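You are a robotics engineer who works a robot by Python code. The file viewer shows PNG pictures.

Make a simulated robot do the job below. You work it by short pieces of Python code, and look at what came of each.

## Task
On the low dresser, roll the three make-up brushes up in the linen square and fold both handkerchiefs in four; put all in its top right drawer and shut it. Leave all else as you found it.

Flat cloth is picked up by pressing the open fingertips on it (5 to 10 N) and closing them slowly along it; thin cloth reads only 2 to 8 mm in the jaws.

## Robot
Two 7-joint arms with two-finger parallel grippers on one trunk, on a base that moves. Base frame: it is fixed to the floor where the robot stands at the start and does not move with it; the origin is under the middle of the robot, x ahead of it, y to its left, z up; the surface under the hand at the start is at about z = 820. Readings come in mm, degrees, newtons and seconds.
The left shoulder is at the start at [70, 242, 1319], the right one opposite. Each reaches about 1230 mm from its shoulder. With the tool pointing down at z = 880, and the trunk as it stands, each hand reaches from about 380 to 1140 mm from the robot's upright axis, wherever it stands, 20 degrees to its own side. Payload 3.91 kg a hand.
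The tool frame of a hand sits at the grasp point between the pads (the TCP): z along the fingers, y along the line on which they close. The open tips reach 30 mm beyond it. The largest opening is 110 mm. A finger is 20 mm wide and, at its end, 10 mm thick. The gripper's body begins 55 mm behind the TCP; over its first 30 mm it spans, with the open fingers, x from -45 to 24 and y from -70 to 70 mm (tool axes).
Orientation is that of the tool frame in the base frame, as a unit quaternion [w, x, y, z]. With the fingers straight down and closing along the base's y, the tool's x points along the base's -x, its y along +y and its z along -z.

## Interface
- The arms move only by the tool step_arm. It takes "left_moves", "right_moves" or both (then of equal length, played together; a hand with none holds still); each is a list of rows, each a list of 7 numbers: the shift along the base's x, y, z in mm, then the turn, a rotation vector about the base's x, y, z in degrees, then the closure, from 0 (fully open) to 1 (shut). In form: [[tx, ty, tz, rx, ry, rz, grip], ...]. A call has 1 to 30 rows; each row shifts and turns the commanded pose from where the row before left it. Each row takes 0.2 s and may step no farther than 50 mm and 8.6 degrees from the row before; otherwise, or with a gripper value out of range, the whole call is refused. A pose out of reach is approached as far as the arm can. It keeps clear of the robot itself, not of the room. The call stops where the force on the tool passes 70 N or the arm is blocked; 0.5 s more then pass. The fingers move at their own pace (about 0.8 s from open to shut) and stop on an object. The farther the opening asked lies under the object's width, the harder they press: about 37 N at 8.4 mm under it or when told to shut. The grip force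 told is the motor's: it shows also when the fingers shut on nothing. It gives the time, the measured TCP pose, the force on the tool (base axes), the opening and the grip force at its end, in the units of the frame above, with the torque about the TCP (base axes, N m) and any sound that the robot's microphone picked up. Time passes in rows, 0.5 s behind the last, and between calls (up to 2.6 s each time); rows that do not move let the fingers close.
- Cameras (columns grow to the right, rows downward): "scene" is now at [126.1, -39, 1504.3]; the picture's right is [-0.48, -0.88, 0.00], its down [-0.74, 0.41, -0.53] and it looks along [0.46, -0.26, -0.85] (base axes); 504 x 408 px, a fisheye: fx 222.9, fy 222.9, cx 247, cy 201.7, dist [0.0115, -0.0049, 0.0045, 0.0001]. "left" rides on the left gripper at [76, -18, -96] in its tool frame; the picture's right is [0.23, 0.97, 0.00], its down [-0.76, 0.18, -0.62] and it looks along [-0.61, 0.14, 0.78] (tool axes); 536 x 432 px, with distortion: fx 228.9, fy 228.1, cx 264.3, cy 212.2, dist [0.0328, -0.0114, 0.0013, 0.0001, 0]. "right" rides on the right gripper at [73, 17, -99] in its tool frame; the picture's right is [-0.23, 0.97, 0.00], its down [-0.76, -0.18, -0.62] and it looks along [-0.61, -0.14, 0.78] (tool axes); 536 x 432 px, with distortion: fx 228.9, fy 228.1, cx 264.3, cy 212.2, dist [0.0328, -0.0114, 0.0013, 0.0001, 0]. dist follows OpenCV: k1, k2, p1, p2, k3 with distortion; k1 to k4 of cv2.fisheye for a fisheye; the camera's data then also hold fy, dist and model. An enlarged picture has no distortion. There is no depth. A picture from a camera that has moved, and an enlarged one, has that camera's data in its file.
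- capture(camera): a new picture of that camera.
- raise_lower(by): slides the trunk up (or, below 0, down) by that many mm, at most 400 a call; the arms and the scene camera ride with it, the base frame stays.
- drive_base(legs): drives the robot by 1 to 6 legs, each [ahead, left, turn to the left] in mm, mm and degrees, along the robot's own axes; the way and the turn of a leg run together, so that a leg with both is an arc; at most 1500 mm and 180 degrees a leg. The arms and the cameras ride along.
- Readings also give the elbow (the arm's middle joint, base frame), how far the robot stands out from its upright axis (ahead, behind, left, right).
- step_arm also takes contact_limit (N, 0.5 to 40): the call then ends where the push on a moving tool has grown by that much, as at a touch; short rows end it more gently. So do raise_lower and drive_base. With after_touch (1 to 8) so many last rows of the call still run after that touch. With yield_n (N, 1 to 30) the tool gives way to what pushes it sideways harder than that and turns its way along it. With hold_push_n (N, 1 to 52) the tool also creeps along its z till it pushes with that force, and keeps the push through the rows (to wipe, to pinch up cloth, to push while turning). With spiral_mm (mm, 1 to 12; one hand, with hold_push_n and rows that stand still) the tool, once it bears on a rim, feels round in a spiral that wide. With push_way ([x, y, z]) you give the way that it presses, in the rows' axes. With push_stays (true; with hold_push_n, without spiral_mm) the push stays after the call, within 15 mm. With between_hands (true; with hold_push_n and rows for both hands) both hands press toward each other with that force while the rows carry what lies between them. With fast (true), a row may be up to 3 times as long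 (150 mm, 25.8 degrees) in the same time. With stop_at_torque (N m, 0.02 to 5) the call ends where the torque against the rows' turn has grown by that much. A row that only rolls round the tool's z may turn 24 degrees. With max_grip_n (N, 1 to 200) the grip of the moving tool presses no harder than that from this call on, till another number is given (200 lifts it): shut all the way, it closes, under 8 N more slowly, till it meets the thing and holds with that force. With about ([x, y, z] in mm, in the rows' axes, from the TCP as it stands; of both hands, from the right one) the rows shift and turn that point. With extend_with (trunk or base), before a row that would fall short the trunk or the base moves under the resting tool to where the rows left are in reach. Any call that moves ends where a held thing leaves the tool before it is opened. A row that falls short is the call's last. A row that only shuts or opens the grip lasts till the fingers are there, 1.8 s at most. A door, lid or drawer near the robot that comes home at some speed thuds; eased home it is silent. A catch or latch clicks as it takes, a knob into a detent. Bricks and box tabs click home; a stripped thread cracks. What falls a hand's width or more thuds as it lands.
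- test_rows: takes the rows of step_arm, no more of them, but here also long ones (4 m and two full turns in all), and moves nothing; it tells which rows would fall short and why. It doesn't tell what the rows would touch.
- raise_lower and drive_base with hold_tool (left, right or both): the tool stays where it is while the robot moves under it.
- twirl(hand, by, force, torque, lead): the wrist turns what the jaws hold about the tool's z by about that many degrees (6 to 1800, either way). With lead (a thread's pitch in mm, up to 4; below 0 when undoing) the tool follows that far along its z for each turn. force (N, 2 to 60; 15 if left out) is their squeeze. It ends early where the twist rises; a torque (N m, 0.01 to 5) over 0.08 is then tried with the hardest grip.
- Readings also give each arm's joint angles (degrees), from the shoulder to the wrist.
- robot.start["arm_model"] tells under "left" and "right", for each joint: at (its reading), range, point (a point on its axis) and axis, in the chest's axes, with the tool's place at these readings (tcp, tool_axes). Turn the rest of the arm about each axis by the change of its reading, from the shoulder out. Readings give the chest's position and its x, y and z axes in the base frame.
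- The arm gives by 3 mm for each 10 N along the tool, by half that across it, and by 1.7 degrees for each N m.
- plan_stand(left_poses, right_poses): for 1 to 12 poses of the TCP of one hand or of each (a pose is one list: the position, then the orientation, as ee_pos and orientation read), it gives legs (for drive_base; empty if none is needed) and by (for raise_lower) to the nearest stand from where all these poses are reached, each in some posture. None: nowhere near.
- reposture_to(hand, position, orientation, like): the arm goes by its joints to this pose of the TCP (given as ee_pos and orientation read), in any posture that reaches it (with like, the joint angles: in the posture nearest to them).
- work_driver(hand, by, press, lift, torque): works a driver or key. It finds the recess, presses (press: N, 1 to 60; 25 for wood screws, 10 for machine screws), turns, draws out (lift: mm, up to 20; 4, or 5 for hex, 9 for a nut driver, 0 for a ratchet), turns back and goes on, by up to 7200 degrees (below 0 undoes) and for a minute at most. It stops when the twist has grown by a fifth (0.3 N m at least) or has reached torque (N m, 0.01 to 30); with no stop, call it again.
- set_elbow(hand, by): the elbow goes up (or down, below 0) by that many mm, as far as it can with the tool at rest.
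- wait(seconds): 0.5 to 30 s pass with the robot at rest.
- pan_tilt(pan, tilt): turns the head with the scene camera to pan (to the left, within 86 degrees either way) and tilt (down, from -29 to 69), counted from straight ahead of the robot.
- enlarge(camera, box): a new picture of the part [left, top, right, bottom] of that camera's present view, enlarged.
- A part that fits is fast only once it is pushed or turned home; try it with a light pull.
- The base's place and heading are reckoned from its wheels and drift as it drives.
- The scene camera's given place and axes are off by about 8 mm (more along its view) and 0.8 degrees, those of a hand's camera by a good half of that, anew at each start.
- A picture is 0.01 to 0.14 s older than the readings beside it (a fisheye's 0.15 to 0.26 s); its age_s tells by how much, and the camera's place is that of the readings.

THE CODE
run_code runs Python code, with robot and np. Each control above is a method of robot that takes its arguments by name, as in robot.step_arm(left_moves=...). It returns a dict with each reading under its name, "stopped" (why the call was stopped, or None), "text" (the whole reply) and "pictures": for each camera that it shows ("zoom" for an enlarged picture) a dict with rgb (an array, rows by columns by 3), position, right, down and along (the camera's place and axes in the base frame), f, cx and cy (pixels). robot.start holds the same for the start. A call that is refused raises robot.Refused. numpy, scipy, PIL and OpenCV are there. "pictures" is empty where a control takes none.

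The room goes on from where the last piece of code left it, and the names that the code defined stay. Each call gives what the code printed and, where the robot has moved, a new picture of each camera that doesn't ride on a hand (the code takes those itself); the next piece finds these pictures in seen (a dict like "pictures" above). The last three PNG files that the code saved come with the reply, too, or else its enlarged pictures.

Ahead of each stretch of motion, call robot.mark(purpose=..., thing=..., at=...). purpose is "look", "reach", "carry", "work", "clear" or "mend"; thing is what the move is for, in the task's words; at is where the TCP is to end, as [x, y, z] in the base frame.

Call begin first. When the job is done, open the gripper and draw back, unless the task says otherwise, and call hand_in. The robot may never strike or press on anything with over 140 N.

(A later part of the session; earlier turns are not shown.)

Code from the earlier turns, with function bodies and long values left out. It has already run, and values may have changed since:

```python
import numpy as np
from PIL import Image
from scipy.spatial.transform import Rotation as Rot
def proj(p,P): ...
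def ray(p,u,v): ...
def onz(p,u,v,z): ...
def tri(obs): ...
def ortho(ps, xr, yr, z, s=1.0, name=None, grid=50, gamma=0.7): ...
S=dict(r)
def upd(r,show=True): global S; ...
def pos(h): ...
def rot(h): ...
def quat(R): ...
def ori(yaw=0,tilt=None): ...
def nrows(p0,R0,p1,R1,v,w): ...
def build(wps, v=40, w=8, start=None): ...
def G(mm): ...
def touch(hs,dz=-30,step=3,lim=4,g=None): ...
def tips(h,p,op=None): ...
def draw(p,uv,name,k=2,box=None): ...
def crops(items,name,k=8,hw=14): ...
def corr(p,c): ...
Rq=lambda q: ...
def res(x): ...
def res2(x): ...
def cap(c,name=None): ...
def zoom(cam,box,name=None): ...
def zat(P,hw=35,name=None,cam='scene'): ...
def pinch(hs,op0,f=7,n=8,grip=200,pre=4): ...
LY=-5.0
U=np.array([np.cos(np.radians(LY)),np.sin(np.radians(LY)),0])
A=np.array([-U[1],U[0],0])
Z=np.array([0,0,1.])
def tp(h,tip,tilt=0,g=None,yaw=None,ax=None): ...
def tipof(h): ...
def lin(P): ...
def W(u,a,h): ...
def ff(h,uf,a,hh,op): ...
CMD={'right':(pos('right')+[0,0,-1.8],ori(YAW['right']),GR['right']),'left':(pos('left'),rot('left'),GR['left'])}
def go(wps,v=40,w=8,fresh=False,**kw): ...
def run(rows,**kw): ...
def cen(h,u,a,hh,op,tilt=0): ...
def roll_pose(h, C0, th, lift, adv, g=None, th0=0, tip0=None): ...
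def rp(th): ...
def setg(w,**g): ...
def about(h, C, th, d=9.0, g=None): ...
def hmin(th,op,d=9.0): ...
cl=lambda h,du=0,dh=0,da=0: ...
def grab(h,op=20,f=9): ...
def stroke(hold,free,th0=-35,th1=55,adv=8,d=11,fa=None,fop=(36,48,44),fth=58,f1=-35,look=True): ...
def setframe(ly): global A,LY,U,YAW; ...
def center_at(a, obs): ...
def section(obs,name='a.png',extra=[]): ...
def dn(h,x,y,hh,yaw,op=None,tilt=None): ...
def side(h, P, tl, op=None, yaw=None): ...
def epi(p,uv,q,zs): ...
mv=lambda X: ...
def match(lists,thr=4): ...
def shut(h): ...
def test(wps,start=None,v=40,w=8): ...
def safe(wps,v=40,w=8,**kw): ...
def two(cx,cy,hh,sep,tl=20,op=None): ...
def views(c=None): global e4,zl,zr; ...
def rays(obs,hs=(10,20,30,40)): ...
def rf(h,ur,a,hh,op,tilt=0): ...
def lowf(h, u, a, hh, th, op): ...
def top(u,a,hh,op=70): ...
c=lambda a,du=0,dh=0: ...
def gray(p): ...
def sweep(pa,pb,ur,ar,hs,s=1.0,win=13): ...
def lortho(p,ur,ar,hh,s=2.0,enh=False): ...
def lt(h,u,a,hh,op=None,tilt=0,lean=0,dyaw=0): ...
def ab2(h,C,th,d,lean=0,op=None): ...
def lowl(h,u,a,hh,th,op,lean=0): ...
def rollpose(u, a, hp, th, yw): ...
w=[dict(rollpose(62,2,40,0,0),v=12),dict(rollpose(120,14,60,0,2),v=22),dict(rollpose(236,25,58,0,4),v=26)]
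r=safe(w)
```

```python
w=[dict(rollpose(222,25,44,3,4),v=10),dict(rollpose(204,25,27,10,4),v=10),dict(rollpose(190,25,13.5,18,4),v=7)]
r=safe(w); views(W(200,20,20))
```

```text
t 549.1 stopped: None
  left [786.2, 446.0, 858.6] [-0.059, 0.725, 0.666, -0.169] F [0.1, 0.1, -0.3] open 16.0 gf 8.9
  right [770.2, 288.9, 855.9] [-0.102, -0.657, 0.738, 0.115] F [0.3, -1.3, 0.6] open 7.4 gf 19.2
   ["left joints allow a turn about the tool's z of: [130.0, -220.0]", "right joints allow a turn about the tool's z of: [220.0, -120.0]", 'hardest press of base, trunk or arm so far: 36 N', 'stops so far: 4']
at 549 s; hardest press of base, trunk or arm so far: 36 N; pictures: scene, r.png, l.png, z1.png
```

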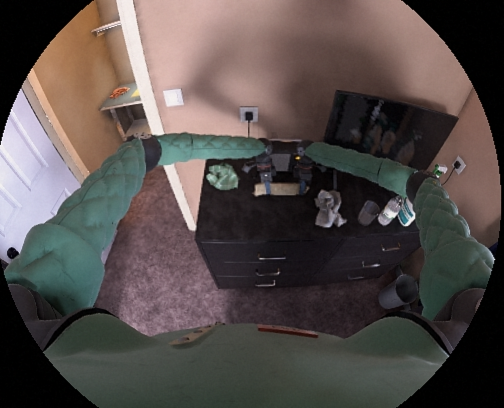

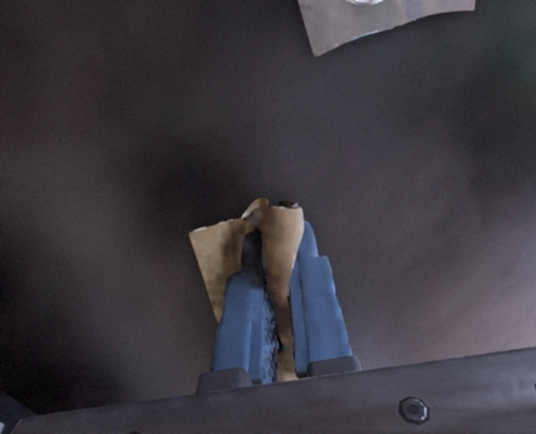

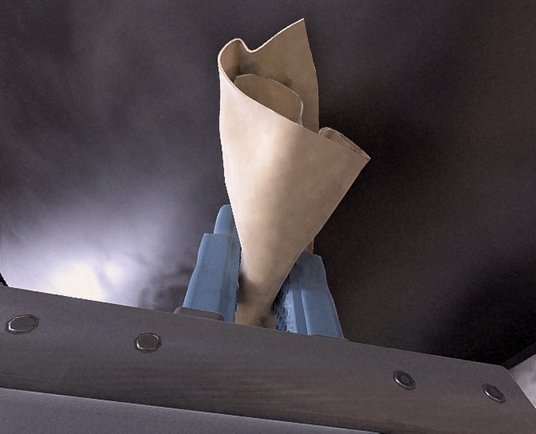

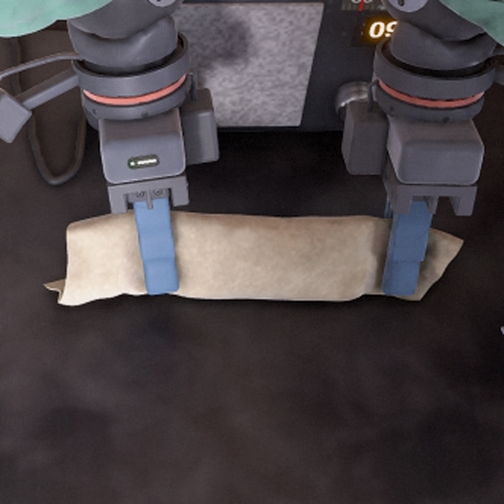

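```python
robot.mark(purpose='clear',thing='linen roll with the make-up brushes',at=[700,230,1000])
U4=Rot.from_euler('z',4,degrees=True).apply(U); t=np.radians(18)
def rel(h,dop):
    p,R,_=CMD[h]; return (p+U4*(dop/np.cos(t)-dop/2*np.cos(t))+Z*(dop/2*np.sin(t)),R,G(S[h+'_opening']+dop))
w=[{'left':rel('left',12),'right':rel('right',12),'n':3},{'left':rel('left',28),'right':rel('right',30),'n':3}]
w.append({h:(w[1][h][0]+Z*62+U4*6,Rot.from_rotvec(np.radians(A*-10))*w[1][h][1],None) for h in('left','right')}); w[-1]['v']=16
w.append({'left':dn('left',720,440,130,-94,44),'right':dn('right',700,210,135,86,44),'v':35})
r=safe(w,max_grip_n=200)
e4=zat([790,390,835],30,'z1.png'); pr=cap('right','r.png'); ew=zat([670,165,835],30,'z2.png')
```

```text
t 553.1 stopped: None
  left [718.8, 439.4, 982.0] [0.001, 0.731, 0.683, 0.0] F [-0.2, 0.2, -0.4] open 44.1 gf 0.1
  right [698.0, 208.9, 984.0] [0.001, -0.681, 0.733, -0.003] F [0.2, -1.0, 0.3] open 43.7 gf 0.0
   ["left joints allow a turn about the tool's z of: [160.0, -180.0]", "right joints allow a turn about the tool's z of: [220.0, -130.0]", 'hardest press of base, trunk or arm so far: 36 N', 'stops so far: 4']
at 553 s; hardest press of base, trunk or arm so far: 36 N; pictures: scene, z1.png, r.png, z2.png
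```

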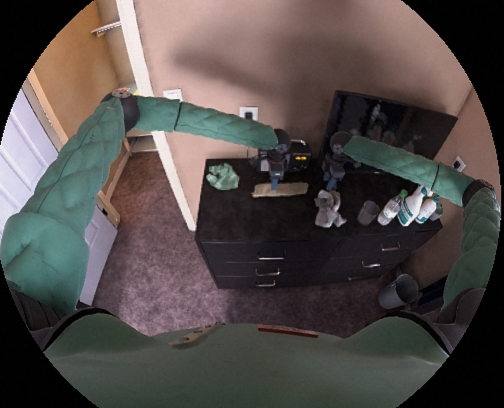

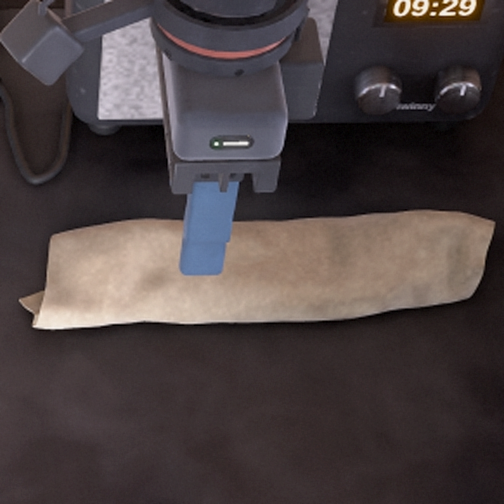

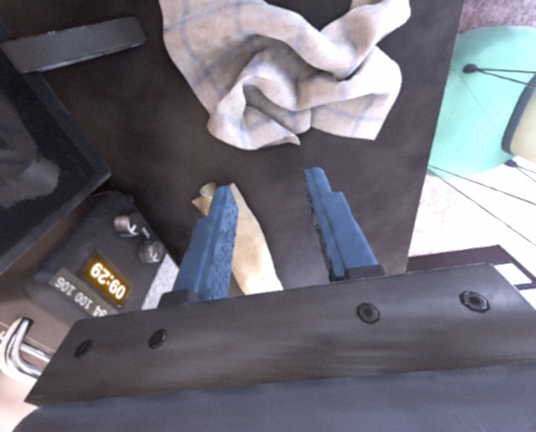

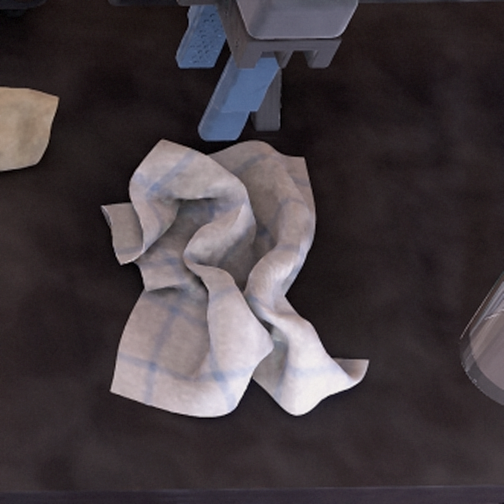

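```python
ew=zat([660,160,835],23,'z2.png'); zr=zoom('right',[255,0,425,150],'r.png'); zr2=zoom('right',[150,0,320,160],'r2.png')
```

```text
at 553 s; hardest press of base, trunk or arm so far: 36 N; pictures: z2.png, r.png, r2.png
```

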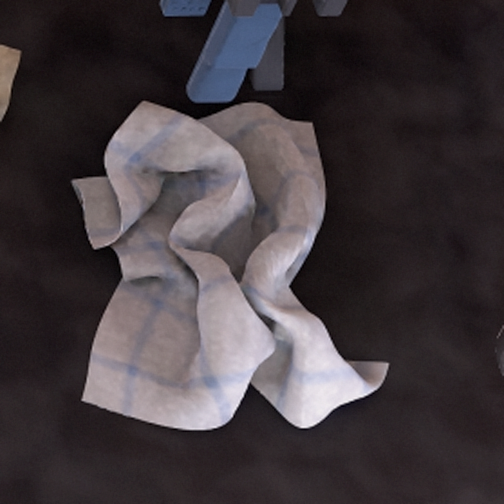

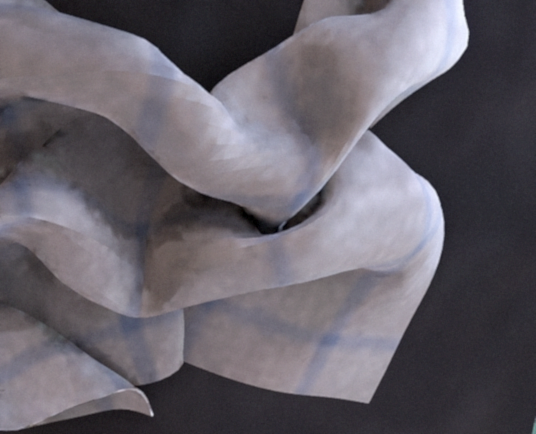

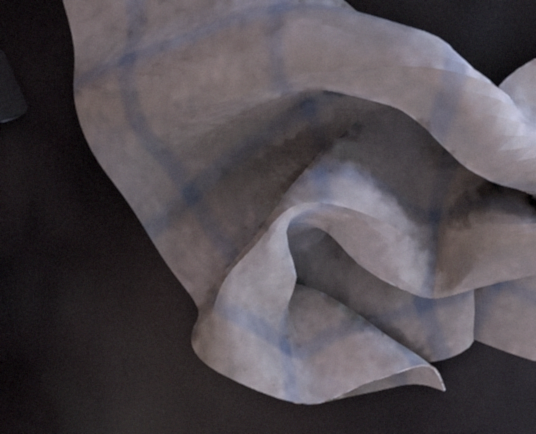

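```python
X,e=tri([(ew,82,401),(zr,370,403)]); print('NL',X,e,onz(ew,82,401,821),onz(zr,370,403,821))
print('NL left edge',onz(ew,97,330,821),onz(zr,250,385,821),'near edge',onz(ew,130,416,821),onz(zr,395,350,821))
print('NR',[onz(ew,388,363,z).round() for z in(821,835)],[onz(ew,*uv,821).round() for uv in[(347,361),(380,386),(340,405)]])
eg=zat([600,0,870],24,'z1.png')
a=ortho([ew],(540,800),(50,290),825,s=3,name='o1.png',grid=20)
```

```text
NL [589.4 263.6 820.9] [0.1602210647928402, 0.16022106479280818] [589.2 263.5 821. ] [589.6 263.6 821. ]
NL left edge [629.5 244.3 821. ] [632.6 242.7 821. ] near edge [578.7 242.4 821. ] [580.5 245.7 821. ]
NR [array([597., 105., 821.]), array([589., 113., 835.])] [array([600., 125., 821.]), array([584., 114., 821.]), array([576., 138., 821.])]
at 553 s; hardest press of base, trunk or arm so far: 36 N; pictures: z1.png, o1.png
```

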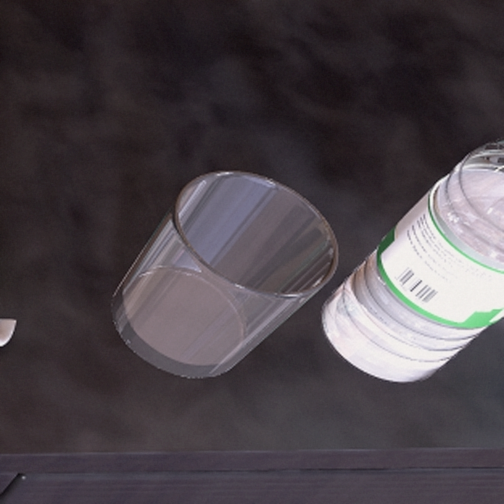

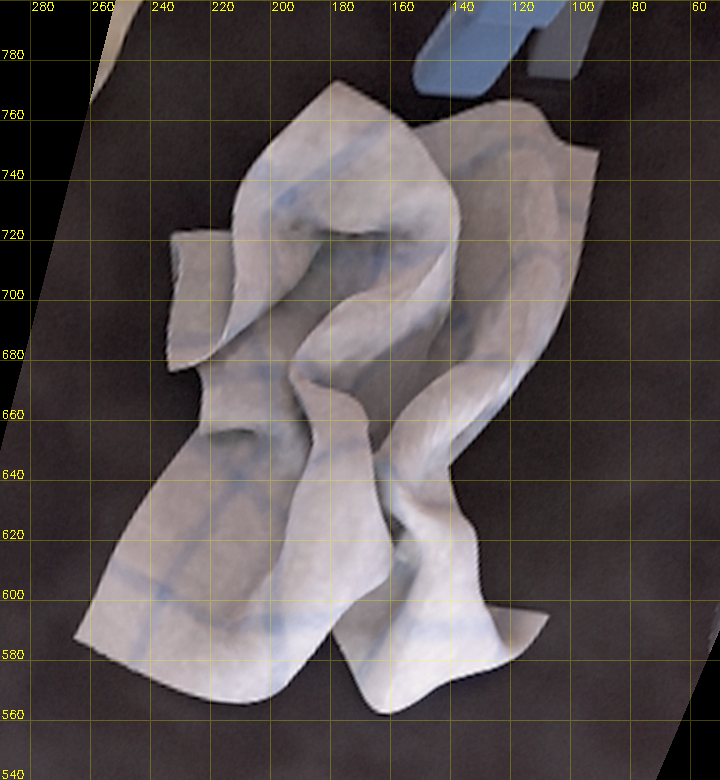

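```python
b=np.array([onz(eg,*uv,821) for uv in[(112,308),(150,365),(200,378),(235,362)]]); print('glass base',b.round())
for z in(915,925,935): t_=np.array([onz(eg,*uv,z) for uv in[(173,215),(225,172),(338,255),(285,297)]]); print(z,t_.mean(0).round(),np.ptp(t_[:,1]).round())
def hp(h,x,y,hh,yaw,op=None,lean=0,tilt=None):
    R=ori(yaw)*Rot.from_euler('y',-lean,degrees=True)
    if tilt is not None: R=Rot.from_rotvec(np.radians(np.array(tilt,float)))*R
    return (np.array([x,y,820.+hh])-R.apply([0,0,30.]),R,None if op is None else G(op))
CNL=np.array([589.4,263.6]); eL=np.array([0.9,-0.436]); eN=np.array([-0.436,-0.9]); PL=CNL+21*eL+11*eN; print(PL)
robot.mark(purpose='reach',thing='white handkerchief',at=[PL[0],PL[1],850])
w=[{'left':hp('left',PL[0]+5,PL[1]+50,60,-112,26,14),'right':hp('right',600,122,62,86,44,-12),'v':30}]
for h in w[0]:
    if h!='v':
        p,R,_=w[0][h]; print(h,'cam',(p+R.apply([75,0,-97])).round(),'inner',(p+R.apply([-45,0,-100])).round())
r=safe(w); zr=zoom('right',[180,60,380,260],'r.png'); zl=zoom('left',[130,60,400,300],'l.png')
```

```text
glass base [[600.  48. 821.]
 [563.  42. 821.]
 [552.  18. 821.]
 [560.  -5. 821.]]
915 [583.  21. 915.] 73.0
925 [576.  29. 925.] 72.0
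935 [570.  37. 935.] 71.0
[603.5 244.5]
left cam [647. 391. 985.] inner [ 604.  283. 1017.]
right cam [ 597.   75. 1022.] inner [ 605.  193. 1000.]
t 555.1 stopped: None
  left [611.1, 301.8, 910.8] [0.066, 0.822, 0.557, -0.101] F [0.1, -0.1, -0.2] open 26.1 gf 0.1
  right [598.5, 127.9, 910.7] [-0.077, -0.678, 0.728, -0.072] F [0.0, -0.8, 0.6] open 43.7 gf 0.0
   ["left joints allow a turn about the tool's z of: [150.0, -200.0]", "right joints allow a turn about the tool's z of: [220.0, -140.0]", 'hardest press of base, trunk or arm so far: 36 N', 'stops so far: 4']
at 555 s; hardest press of base, trunk or arm so far: 36 N; pictures: scene, r.png, l.png
```

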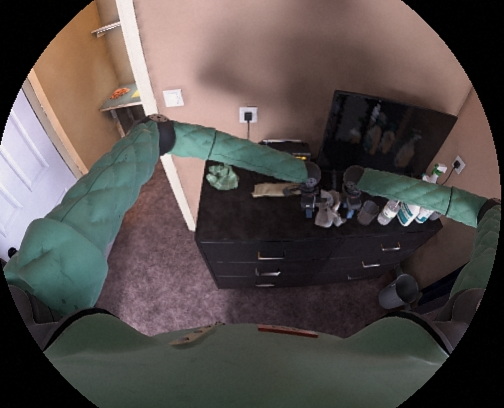

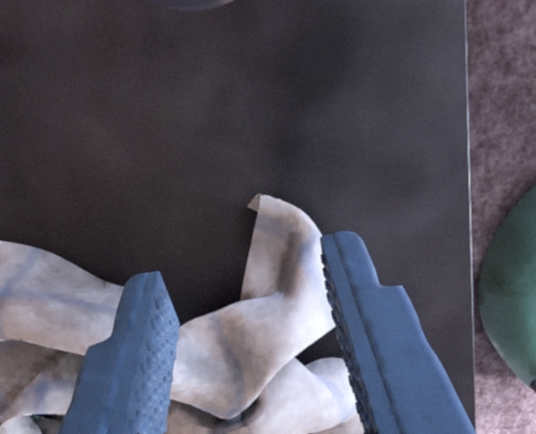

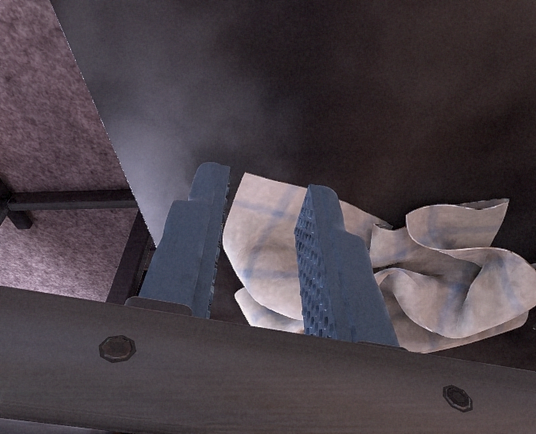

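```python
zr=zoom('right',[245,130,335,250],'r.png'); ew2=zat([590,135,835],10,'z2.png')
```

```text
at 555 s; hardest press of base, trunk or arm so far: 36 N; pictures: r.png, z2.png
```

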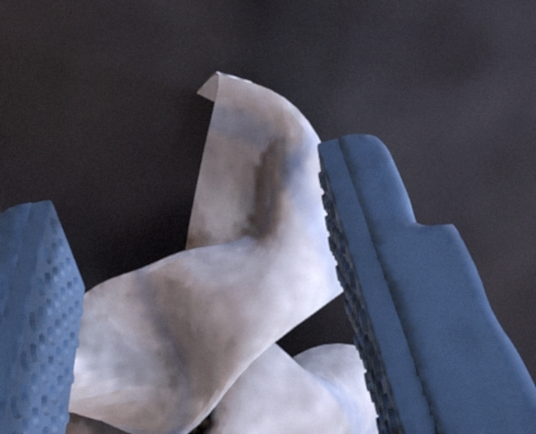

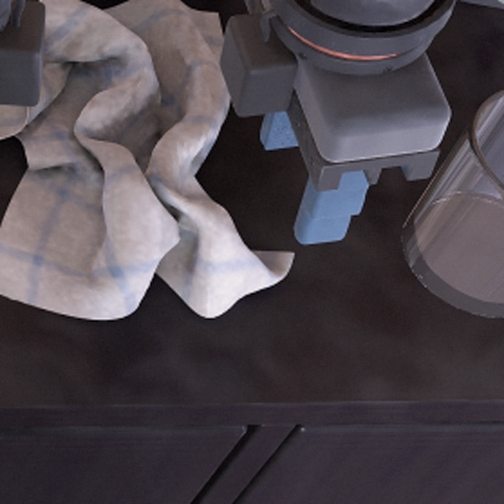

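```python
for a_,b_ in[((294,252),(217,72)),((294,252),(197,93)),((250,250),(187,248))]:
    X,e=tri([(ew2,*a_),(zr,*b_)]); print(X.round(1),np.round(e,1))
for z in(821,830,840):
    print(z,'right',[tuple(onz(zr,*uv,z)[:2].round()) for uv in[(197,93),(217,72),(270,88),(310,130),(187,248),(343,290)]])
    print(z,'scene',[tuple(onz(ew2,*uv,z)[:2].round()) for uv in[(294,252),(283,278),(245,295),(210,317),(250,250)]])
a=ortho([zr],(550,640),(80,180),825,s=5,name='o1.png',grid=10); b=ortho([ew2],(550,640),(80,180),825,s=5,name='o2.png',grid=10)
Image.fromarray(np.hstack([np.array(Image.open(n)) for n in('o1.png','o2.png')])).save('a.png')
```

```text
[591.5 110.2 830.3] [1.1 1.1]
[594.4 111.6 830.4] [2. 2.]
[599.3 139.4 839.9] [8.9 8.9]
821 right [(np.float64(597.0), np.float64(115.0)), (np.float64(591.0), np.float64(111.0)), (np.float64(580.0), np.float64(118.0)), (np.float64(574.0), np.float64(131.0)), (np.float64(611.0), np.float64(151.0)), (np.float64(575.0), np.float64(174.0))]
821 scene [(np.float64(598.0), np.float64(105.0)), (np.float64(584.0), np.float64(116.0)), (np.float64(576.0), np.float64(138.0)), (np.float64(565.0), np.float64(160.0)), (np.float64(601.0), np.float64(126.0))]
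830 right [(np.float64(596.0), np.float64(113.0)), (np.float64(591.0), np.float64(110.0)), (np.float64(580.0), np.float64(116.0)), (np.float64(574.0), np.float64(128.0)), (np.float64(609.0), np.float64(148.0)), (np.float64(576.0), np.float64(169.0))]
830 scene [(np.float64(593.0), np.float64(111.0)), (np.float64(579.0), np.float64(121.0)), (np.float64(571.0), np.float64(143.0)), (np.float64(560.0), np.float64(165.0)), (np.float64(596.0), np.float64(132.0))]
840 right [(np.float64(595.0), np.float64(111.0)), (np.float64(590.0), np.float64(108.0)), (np.float64(580.0), np.float64(114.0)), (np.float64(574.0), np.float64(125.0)), (np.float64(608.0), np.float64(144.0)), (np.float64(576.0), np.float64(164.0))]
840 scene [(np.float64(587.0), np.float64(117.0)), (np.float64(573.0), np.float64(127.0)), (np.float64(565.0), np.float64(149.0)), (np.float64(555.0), np.float64(170.0)), (np.float64(590.0), np.float64(138.0))]
at 555 s; hardest press of base, trunk or arm so far: 36 N; pictures: o1.png, o2.png, a.png
```

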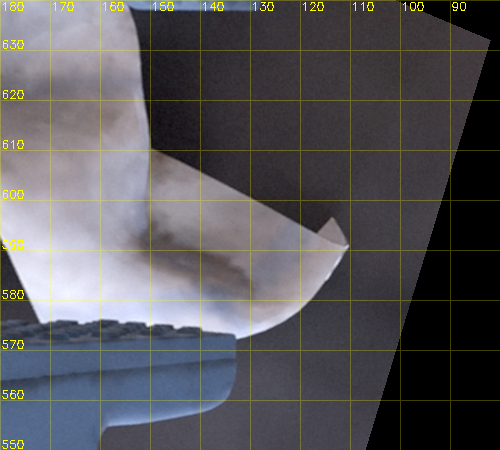

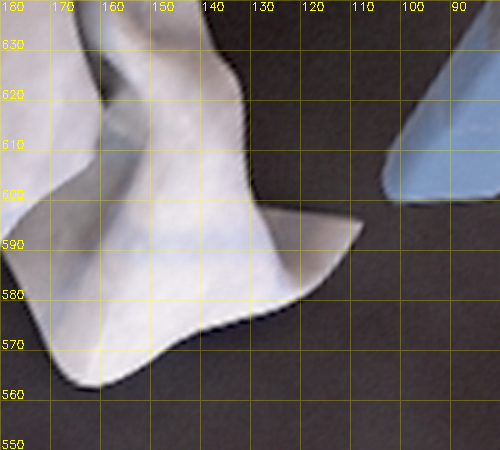

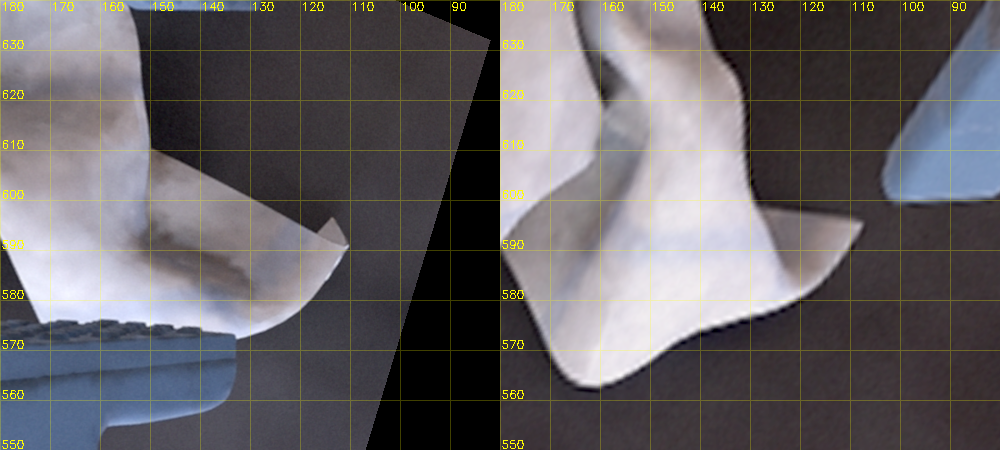

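```python
robot.mark(purpose='reach',thing='white handkerchief',at=[586,126,853])
r=safe([{'right':hp('right',586,120,22,88,42,-12),'v':14}],show=False)
r=go([{'right':hp('right',586,120,3.3,88,42,-12),'v':4}],contact_limit=4,show=False); print(r['stopped'],tipof('right'))
r=go([{'right':(None,None,G(0)),'n':6},{'right':(None,None,None),'n':2}],max_grip_n=200)
zr=zoom('right',[190,110,370,290],'r.png'); ew=zat([600,200,835],20,'z2.png')
```

```text
None [583.8 118.5 822.2]
t 565.8 stopped: None
  left [611.0, 301.5, 910.8] [0.066, 0.822, 0.557, -0.101] F [0.0, -0.1, -0.4] open 26.1 gf 0.0
  right [584.6, 125.3, 851.9] [-0.077, -0.691, 0.715, -0.074] F [-0.4, -0.8, 0.4] open 2.3 gf 28.9
   ["right joints allow a turn about the tool's z of: [220.0, -140.0]", 'hardest press of base, trunk or arm so far: 36 N', 'stops so far: 4']
at 566 s; hardest press of base, trunk or arm so far: 36 N; pictures: scene, r.png, z2.png
```

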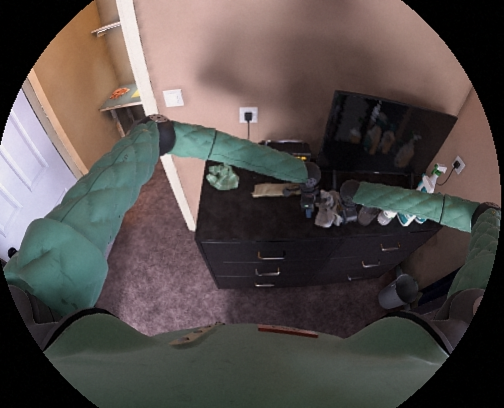

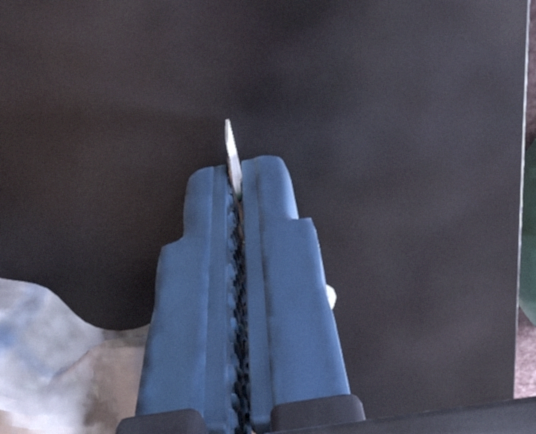

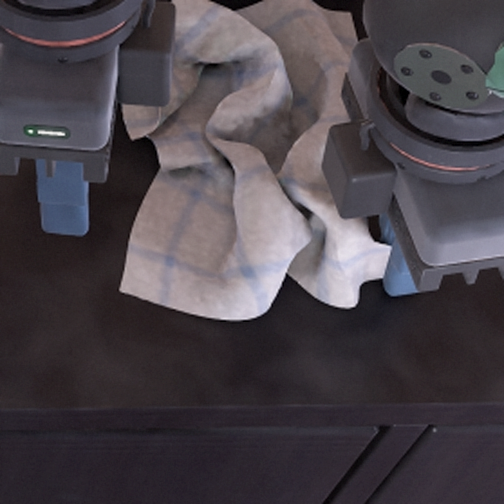

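```python
print(onz(ew,120,291,821))
w=[{'right':hp('right',585,122,26,88,None,-6),'left':hp('left',606,275,40,-114,26,10),'v':14},{'right':hp('right',585,122,34,88,None,1),'left':hp('left',PL[0],PL[1]+1,12,-116,26,2),'v':14}]
r=safe(w); zl=zoom('left',[190,110,370,290],'l.png'); ew=zat([600,200,835],20,'z2.png'); print(tipof('left'))
```

```text
[589.7 263.2 821. ]
t 568.2 stopped: None
  left [603.7, 246.6, 863.2] [0.009, 0.848, 0.53, -0.016] F [0.0, -0.1, -0.2] open 26.1 gf 0.0
  right [583.4, 120.2, 883.0] [0.007, -0.695, 0.719, 0.005] F [-0.1, -0.6, 0.6] open 2.3 gf 29.4
   ["left joints allow a turn about the tool's z of: [140.0, -200.0]", "right joints allow a turn about the tool's z of: [170.0, -120.0]", 'hardest press of base, trunk or arm so far: 36 N', 'stops so far: 4']
[603.2 245.6 833.2]
at 568 s; hardest press of base, trunk or arm so far: 36 N; pictures: scene, l.png, z2.png
```

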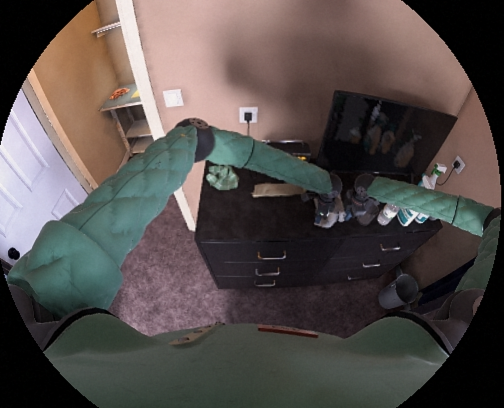

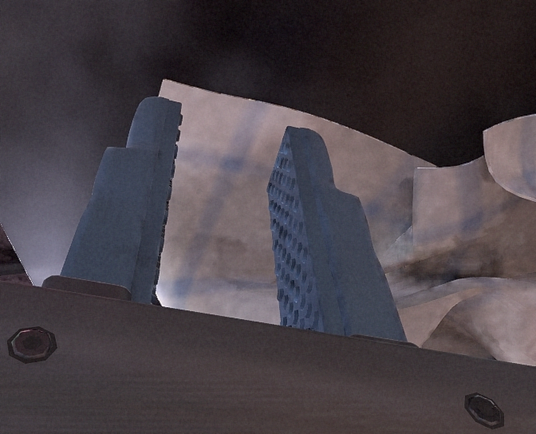

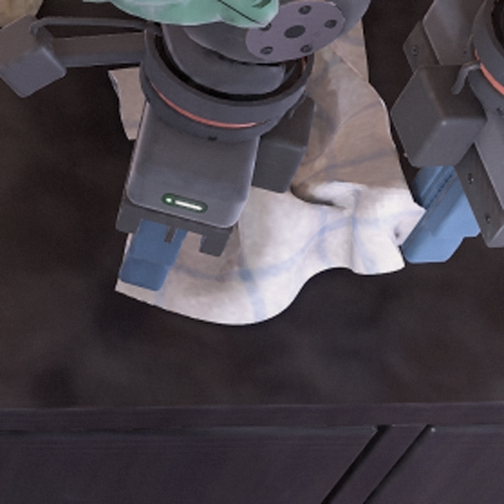

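```python
C=onz(zl,163,80,821); E=onz(zl,300,108,821); print(C,E)
eL=(E-C)[:2]/np.linalg.norm((E-C)[:2]); eN=np.array([eL[1],-eL[0]]); d=tipof('left')[:2]-C[:2]; print('centre from hem',d@eL,'from side',d@eN,np.degrees(np.arctan2(eL[1],eL[0])))
PL=C[:2]+21*eL+11*eN
r=go([{'left':hp('left',PL[0],PL[1],5,-116,26,0),'v':6}],show=False)
r=touch(['left'],-8,2,3); print(tipof('left'))
robot.mark(purpose='work',thing='white handkerchief',at=list(pos('left')))
r=pinch(['left'],26); zl=zoom('left',[190,110,370,290],'l.png')
```

```text
[589.1 260.9 821. ] [623.5 244.9 821. ]
centre from hem 19.183952371050545 from side 7.877339307115868 -24.919092701125724
t 570.4 stopped: stopped in row 4 (left hand): the force on the tool changed by as much as was asked; the commanded pose now lies on the row's line, as far along as the tool got
  left [604.0, 242.5, 851.6] [0.002, 0.848, 0.53, -0.002] F [-0.2, 0.3, 0.3] open 26.1 gf 0.1
  right [583.6, 120.4, 882.9] [0.007, -0.695, 0.719, 0.005] F [0.2, -0.5, 0.6] open 2.3 gf 29.0
   ["left joints allow a turn about the tool's z of: [140.0, -200.0]", 'hardest press of base, trunk or arm so far: 36 N', 'stops so far: 4', "stopped in row 4 (left hand): the force on the tool changed by as much as was asked; the commanded pose now lies on the row's line, as far along as the tool got"]
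[604.  242.3 821.6]
t 575.1 stopped: None
  left [604.4, 241.8, 851.3] [0.001, 0.848, 0.531, -0.003] F [-0.4, 2.0, 8.5] open 0.0 gf 28.6
  right [583.4, 120.5, 883.3] [0.007, -0.695, 0.719, 0.004] F [0.0, -0.8, 0.4] open 2.3 gf 29.3
   ["left joints allow a turn about the tool's z of: [140.0, -200.0]", 'hardest press of base, trunk or arm so far: 36 N', 'stops so far: 4']
at 575 s; hardest press of base, trunk or arm so far: 36 N; pictures: scene, l.png
```

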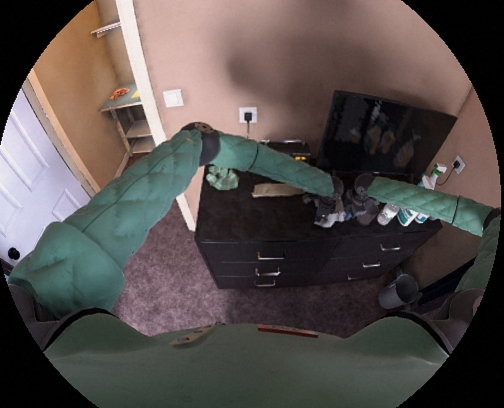

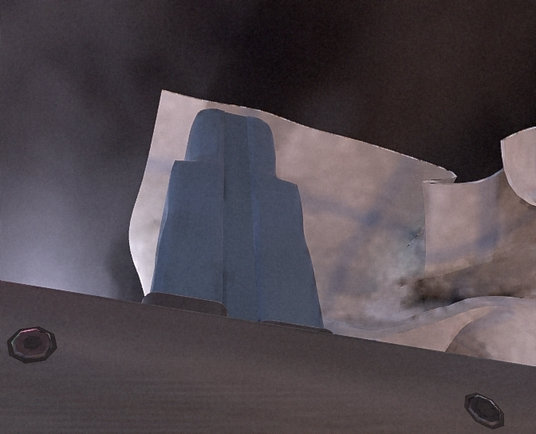

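```python
robot.mark(purpose='mend',thing='white handkerchief',at=[608,240,851])
C=onz(zl,162,91,821); print(C); PL=C[:2]+26*eL+10*eN
r=go([{'left':hp('left',604,242,6,-116,0,0),'n':1},{'left':hp('left',PL[0],PL[1],6,-116,42,0),'n':3},{'left':hp('left',PL[0],PL[1],3,-116,42,0),'n':1}],fresh=True,show=False)
r=pinch(['left'],42,f=9,n=12,pre=5); zl=zoom('left',[190,110,370,290],'l.png')
```

```text
[591.8 258.9 821. ]
t 587.9 stopped: None
  left [610.8, 239.2, 851.2] [0.0, 0.848, 0.529, 0.002] F [-0.3, 1.5, 11.1] open 2.3 gf 10.8
  right [583.4, 120.5, 883.2] [0.007, -0.695, 0.719, 0.004] F [0.1, -0.9, 0.6] open 2.3 gf 29.7
   ["left joints allow a turn about the tool's z of: [140.0, -200.0]", 'hardest press of base, trunk or arm so far: 36 N', 'stops so far: 4']
at 588 s; hardest press of base, trunk or arm so far: 36 N; pictures: scene, l.png
```

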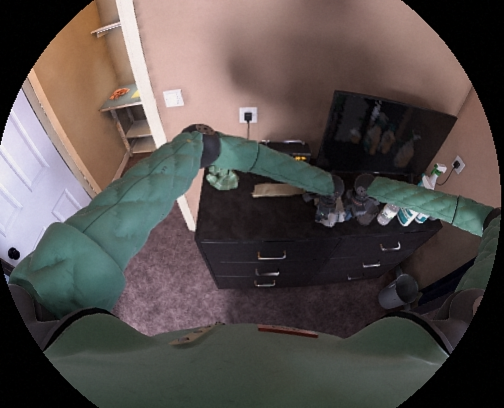

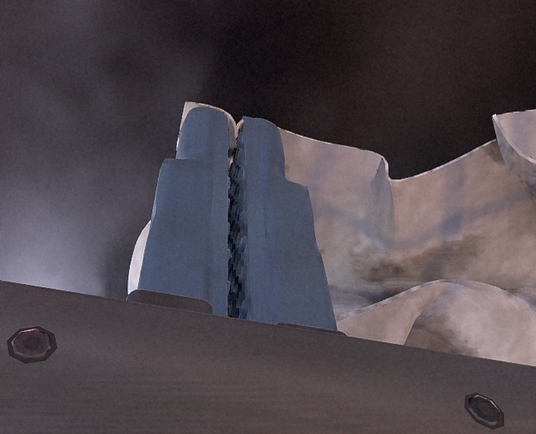

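```python
setframe(-4.5); O=np.array([528.,300,820])
def tw(u,ac,hh,sep,tilt=0,lean=8,op=None): return {'left':lt('left',u,ac+sep/2,hh,op,tilt,lean),'right':lt('right',u,ac-sep/2,hh,op,tilt,lean)}
print(lin(tipof('left')),lin(tipof('right')))
robot.mark(purpose='work',thing='white handkerchief',at=list(tw(0,0,300,205)['left'][0]))
w=[{'left':hp('left',608,246,30,-113,None,1),'right':hp('right',585,123,45,88,None,1),'v':15},
   dict(tw(55,-80,140,170,0,5),v=30),dict(tw(15,-20,290,200),v=32)]
r=safe(w,fresh=True); e4=zat(W(15,-20,170),62,'z1.png')
```

```text
[ 87.4 -54.    1.2] [  69.4 -174.1   33.2]
t 591.7 stopped: None
  left [549.6, 383.3, 1137.2] [0.046, 0.732, 0.678, -0.05] F [0.0, 0.1, -0.3] open 2.3 gf 11.1
  right [533.4, 175.4, 1140.5] [0.052, -0.677, 0.733, 0.047] F [0.4, -1.1, 0.5] open 2.3 gf 29.3
   ["left joints allow a turn about the tool's z of: [180.0, -160.0]", "right joints allow a turn about the tool's z of: [210.0, -120.0]", 'hardest press of base, trunk or arm so far: 36 N', 'stops so far: 4']
at 592 s; hardest press of base, trunk or arm so far: 36 N; pictures: scene, z1.png
```

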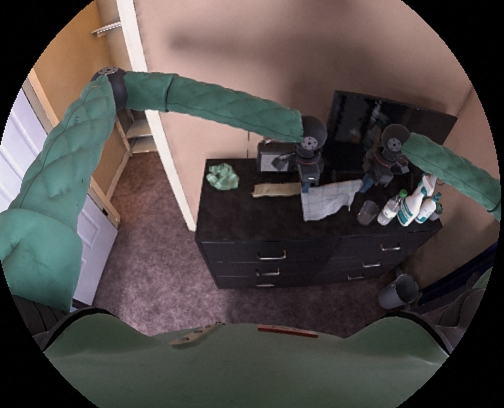

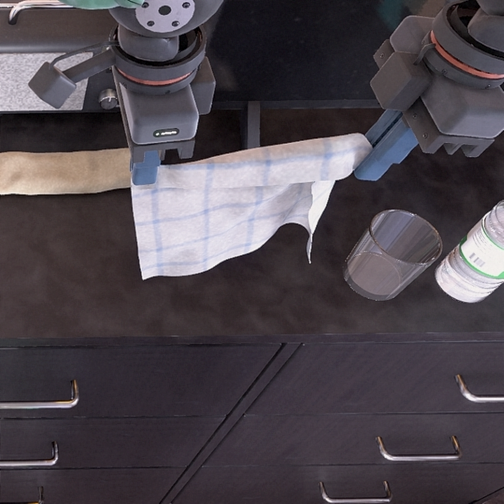

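```python
r=go([dict(tw(5,0,290,250),v=3)],contact_limit=1.5)
print(lin(tipof('left')),lin(tipof('right')),np.linalg.norm(tipof('left')-tipof('right')))
e4=zat(W(5,0,170),55,'z1.png'); pl=cap('left','l.png'); pr=cap('right','r.png')
```

```text
t 595.2 stopped: stopped in row 7 (right hand): the force on the tool changed by as much as was asked; the commanded pose now lies on the row's line, as far along as the tool got
  left [547.9, 395.7, 1136.9] [0.046, 0.732, 0.678, -0.051] F [0.1, -0.8, -0.3] open 2.3 gf 11.3
  right [531.0, 173.6, 1139.9] [0.052, -0.676, 0.733, 0.047] F [0.1, 0.3, 0.7] open 2.3 gf 29.3
   ["left joints allow a turn about the tool's z of: [180.0, -160.0]", "right joints allow a turn about the tool's z of: [210.0, -120.0]", 'hardest press of base, trunk or arm so far: 36 N', 'stops so far: 4', "stopped in row 7 (right hand): the force on the tool changed by as much as was asked; the commanded pose now lies on the row's line, as far along as the tool got"]
[ 12.3  92.9 287.2] [  13.  -121.6  290.2] 214.4565219263189
at 596 s; hardest press of base, trunk or arm so far: 36 N; pictures: scene, z1.png, l.png, r.png
```

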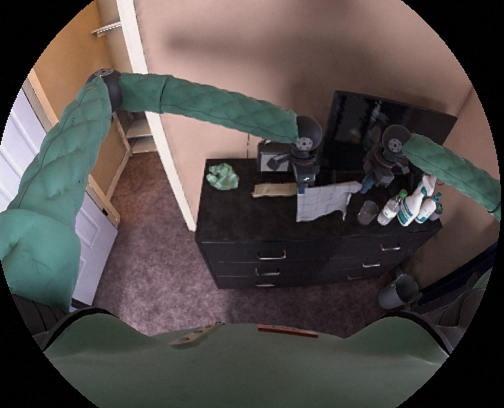

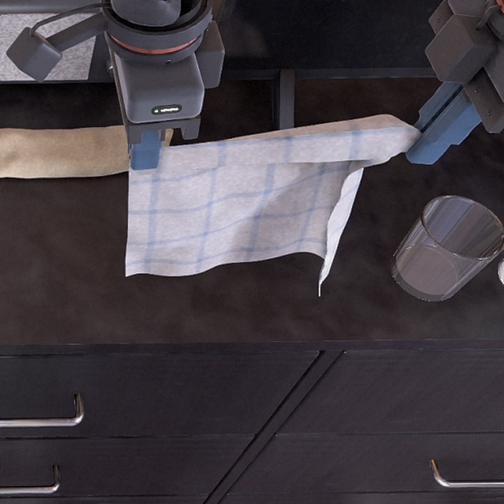

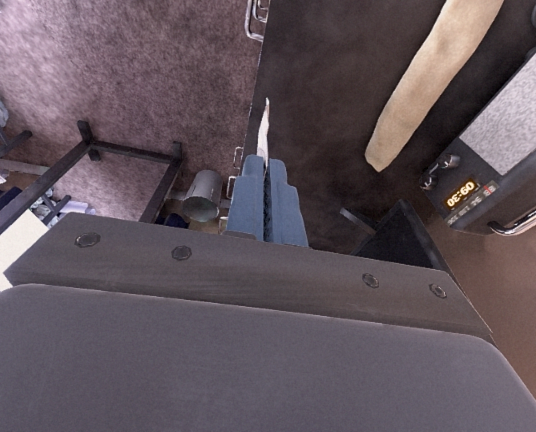

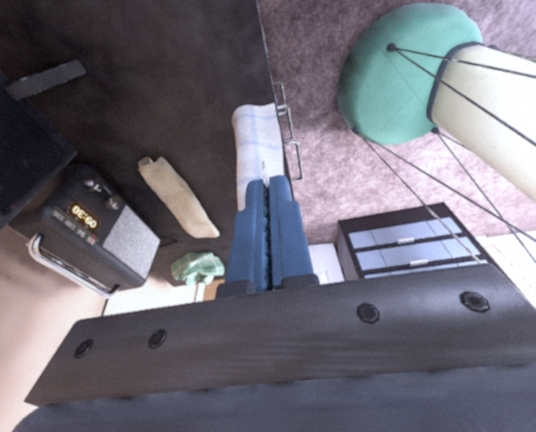

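```python
def onplane(p,uv,u0):
    o=lin(p['position']); d=ray(p,*uv); d=np.array([d@U,d@A,d[2]]); return o+d*(u0-o[0])/d[0]
print([onplane(e4,uv,12).round() for uv in[(126,276),(190,274),(325,255),(130,172),(250,165)]])
SEP=213.5
w=[dict(tw(-30,-8,262,SEP),v=20),dict(tw(-62,0,190,SEP),v=32),dict(tw(-62,0,60,SEP),v=34),dict(tw(-40,0,26,SEP,8),v=18),dict(tw(5,0,17,SEP,18),v=14),dict(tw(70,0,15,SEP,20),v=16)]
r=safe(w,fresh=True); e4=zat(W(20,0,0),45,'z1.png'); pr=cap('right','r.png')
```

```text
[array([ 12.,  77., 113.]), array([ 12.,  18., 115.]), array([ 12., -98., 146.]), array([ 12., 102., 269.]), array([ 12.,   8., 276.])]
t 603.2 stopped: None
  left [616.9, 405.0, 862.4] [-0.079, 0.714, 0.675, -0.167] F [-0.2, -0.5, -0.2] open 2.3 gf 12.1
  right [599.3, 183.9, 863.2] [-0.068, -0.658, 0.73, 0.173] F [0.2, -0.9, 0.7] open 2.3 gf 29.1
   ["left joints allow a turn about the tool's z of: [150.0, -210.0]", "right joints allow a turn about the tool's z of: [220.0, -110.0]", 'hardest press of base, trunk or arm so far: 36 N', 'stops so far: 4']
at 604 s; hardest press of base, trunk or arm so far: 36 N; pictures: scene, z1.png, r.png
```

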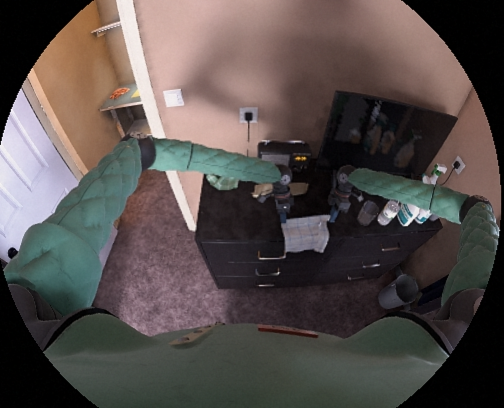

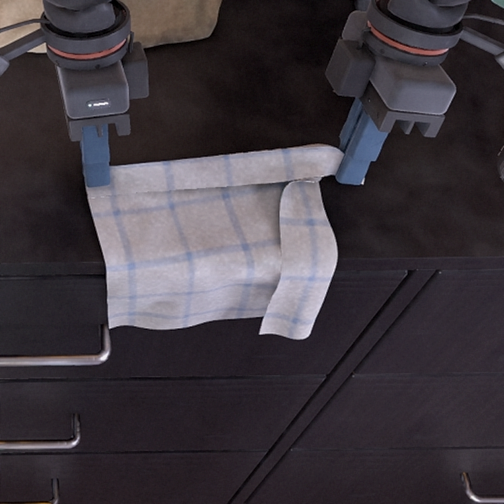

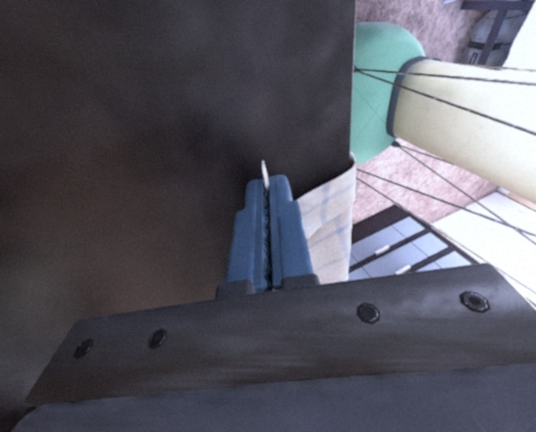

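```python
w=[dict(tw(140,0,15,SEP,20),v=18),dict(tw(186,0,11,SEP,12),v=12)]
r=safe(w); e4=zat(W(100,0,0),38,'z1.png'); pr=cap('right','r.png')
im=lortho(e4,(-40,260),(-170,170),2,2.2); Image.fromarray(im).save('a.png')
```

```text
t 606.7 stopped: None
  left [728.7, 396.2, 860.2] [-0.027, 0.725, 0.677, -0.121] F [-0.2, -0.3, -0.1] open 2.3 gf 11.2
  right [711.4, 174.5, 859.5] [-0.02, -0.669, 0.733, 0.126] F [0.1, -0.4, 0.3] open 2.3 gf 29.9
   ["left joints allow a turn about the tool's z of: [140.0, -200.0]", "right joints allow a turn about the tool's z of: [230.0, -110.0]", 'hardest press of base, trunk or arm so far: 36 N', 'stops so far: 4']
at 607 s; hardest press of base, trunk or arm so far: 36 N; pictures: scene, z1.png, r.png, a.png
```

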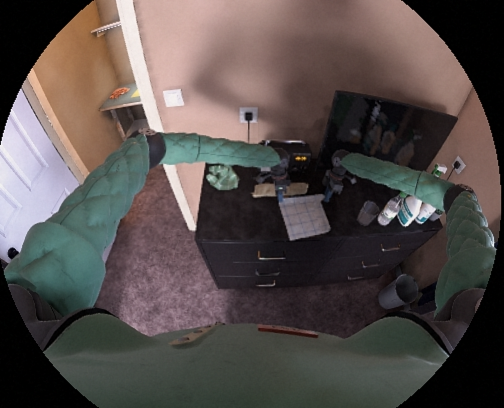

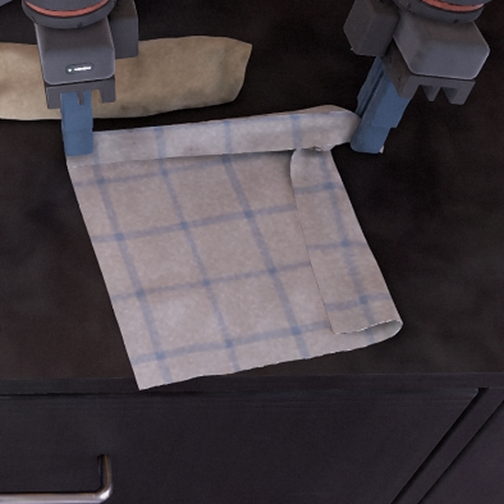

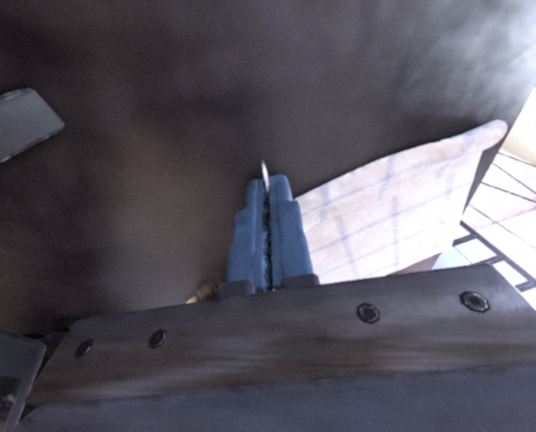

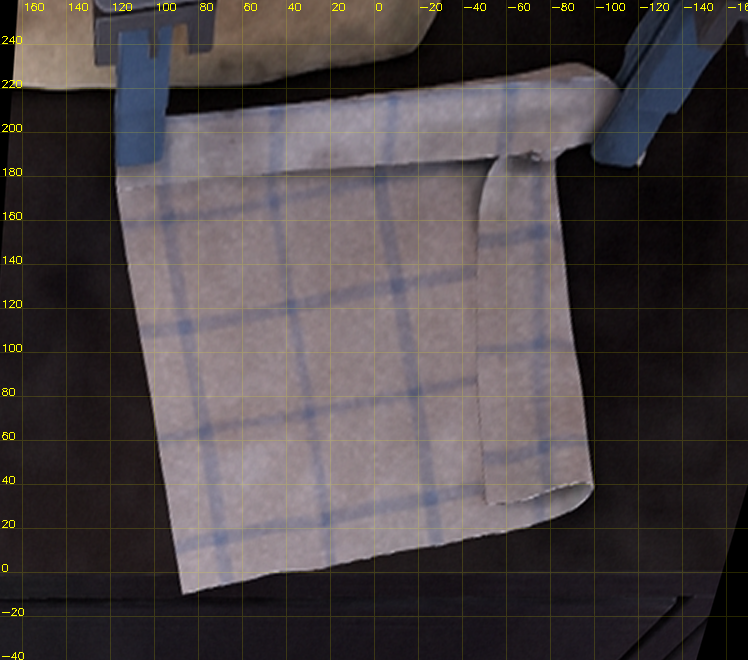

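```python
def hq(h,u,a,hh,yaw,op=None,lean=0,tilt=None):
    P=W(u,a,0); return hp(h,P[0],P[1],hh,LY+yaw,op,lean,tilt)
robot.mark(purpose='work',thing='white handkerchief',at=list(W(72,-22,31)))
w=[{'left':lt('left',186,107,11,22,12,8),'n':3},{'left':lt('left',190,110,50,22,8,6),'v':14},{'left':hq('left',120,45,62,-40,8),'v':25},{'left':hq('left',72,-20,34,9,2),'v':25},{'left':hq('left',72,-22,8,9,0),'v':12}]
r=safe(w,show=False)
r=touch(['left'],-10,2,2.5); print(lin(tipof('left')))
e4=zat(W(100,0,0),38,'z1.png'); pl=cap('left','l.png')
```

```text
t 614.0 stopped: stopped in row 5 (left hand): the force on the tool changed by as much as was asked; the commanded pose now lies on the row's line, as far along as the tool got
  left [597.8, 273.4, 851.3] [0.001, -0.035, 0.999, 0.002] F [0.1, 0.2, 0.1] open 0.0 gf 28.4
  right [711.5, 174.3, 859.4] [-0.02, -0.669, 0.733, 0.126] F [0.2, -0.9, 0.4] open 2.3 gf 29.1
   ["left joints allow a turn about the tool's z of: [270.0, -100.0]", 'hardest press of base, trunk or arm so far: 36 N', 'stops so far: 4', "stopped in row 5 (left hand): the force on the tool changed by as much as was asked; the commanded pose now lies on the row's line, as far along as the tool got"]
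[ 71.7 -20.9   1.3]
at 614 s; hardest press of base, trunk or arm so far: 36 N; pictures: scene, z1.png, l.png
```

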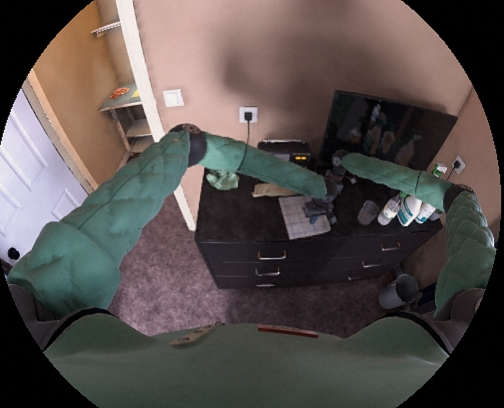

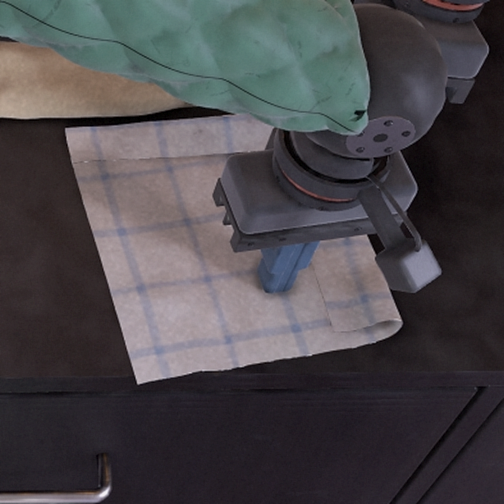

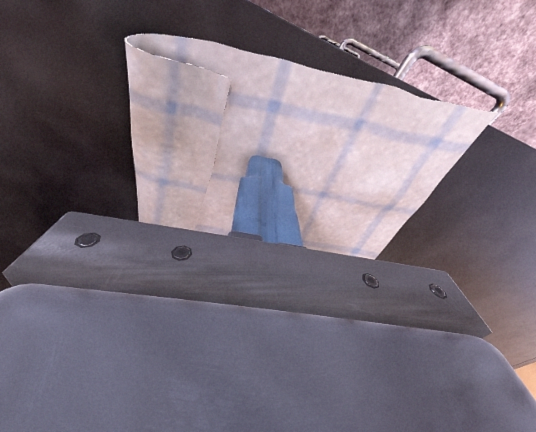

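```python
r=go([{'left':(pos('left')-Z*1.3,None,None)}],fresh=True,show=False); print(r['left_force'])
w=[{'right':lt('right',205,-122,32,None,16,10,3),'v':12},{'right':lt('right',228,-135,24,None,20,12,5),'v':10}]
r=safe(w,show=False,fresh=True)
r=go([{'right':lt('right',252,-122,14,None,20,12,8),'v':5}],contact_limit=1.5)
print(lin(tipof('right')),lin(tipof('left')))
e4=zat(W(130,-30,0),38,'z1.png'); pl=cap('left','l.png'); pr=cap('right','r.png')
```

```text
[-0.2, 0.2, 0.9]
t 617.3 stopped: stopped in row 3 (right hand): the arm was blocked; the commanded pose is now the measured one
  left [597.4, 274.1, 851.8] [0.001, -0.036, 0.999, 0.002] F [0.2, 0.1, -0.1] open 0.0 gf 28.7
  right [754.1, 145.0, 872.9] [-0.036, -0.684, 0.701, 0.197] F [0.2, -1.4, 0.5] open 2.3 gf 29.6
   ["right joints allow a turn about the tool's z of: [250.0, -90.0]", 'the right wrist leant on something, up to 52 N', 'hardest press of base, trunk or arm so far: 36 N', 'stops so far: 6', 'stopped in row 3 (right hand): the arm was blocked; the commanded pose is now the measured one']
[ 227.5 -130.7   25.3] [ 71.3 -20.2   1.8]
at 617 s; hardest press of base, trunk or arm so far: 36 N; pictures: scene, z1.png, l.png, r.png
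```

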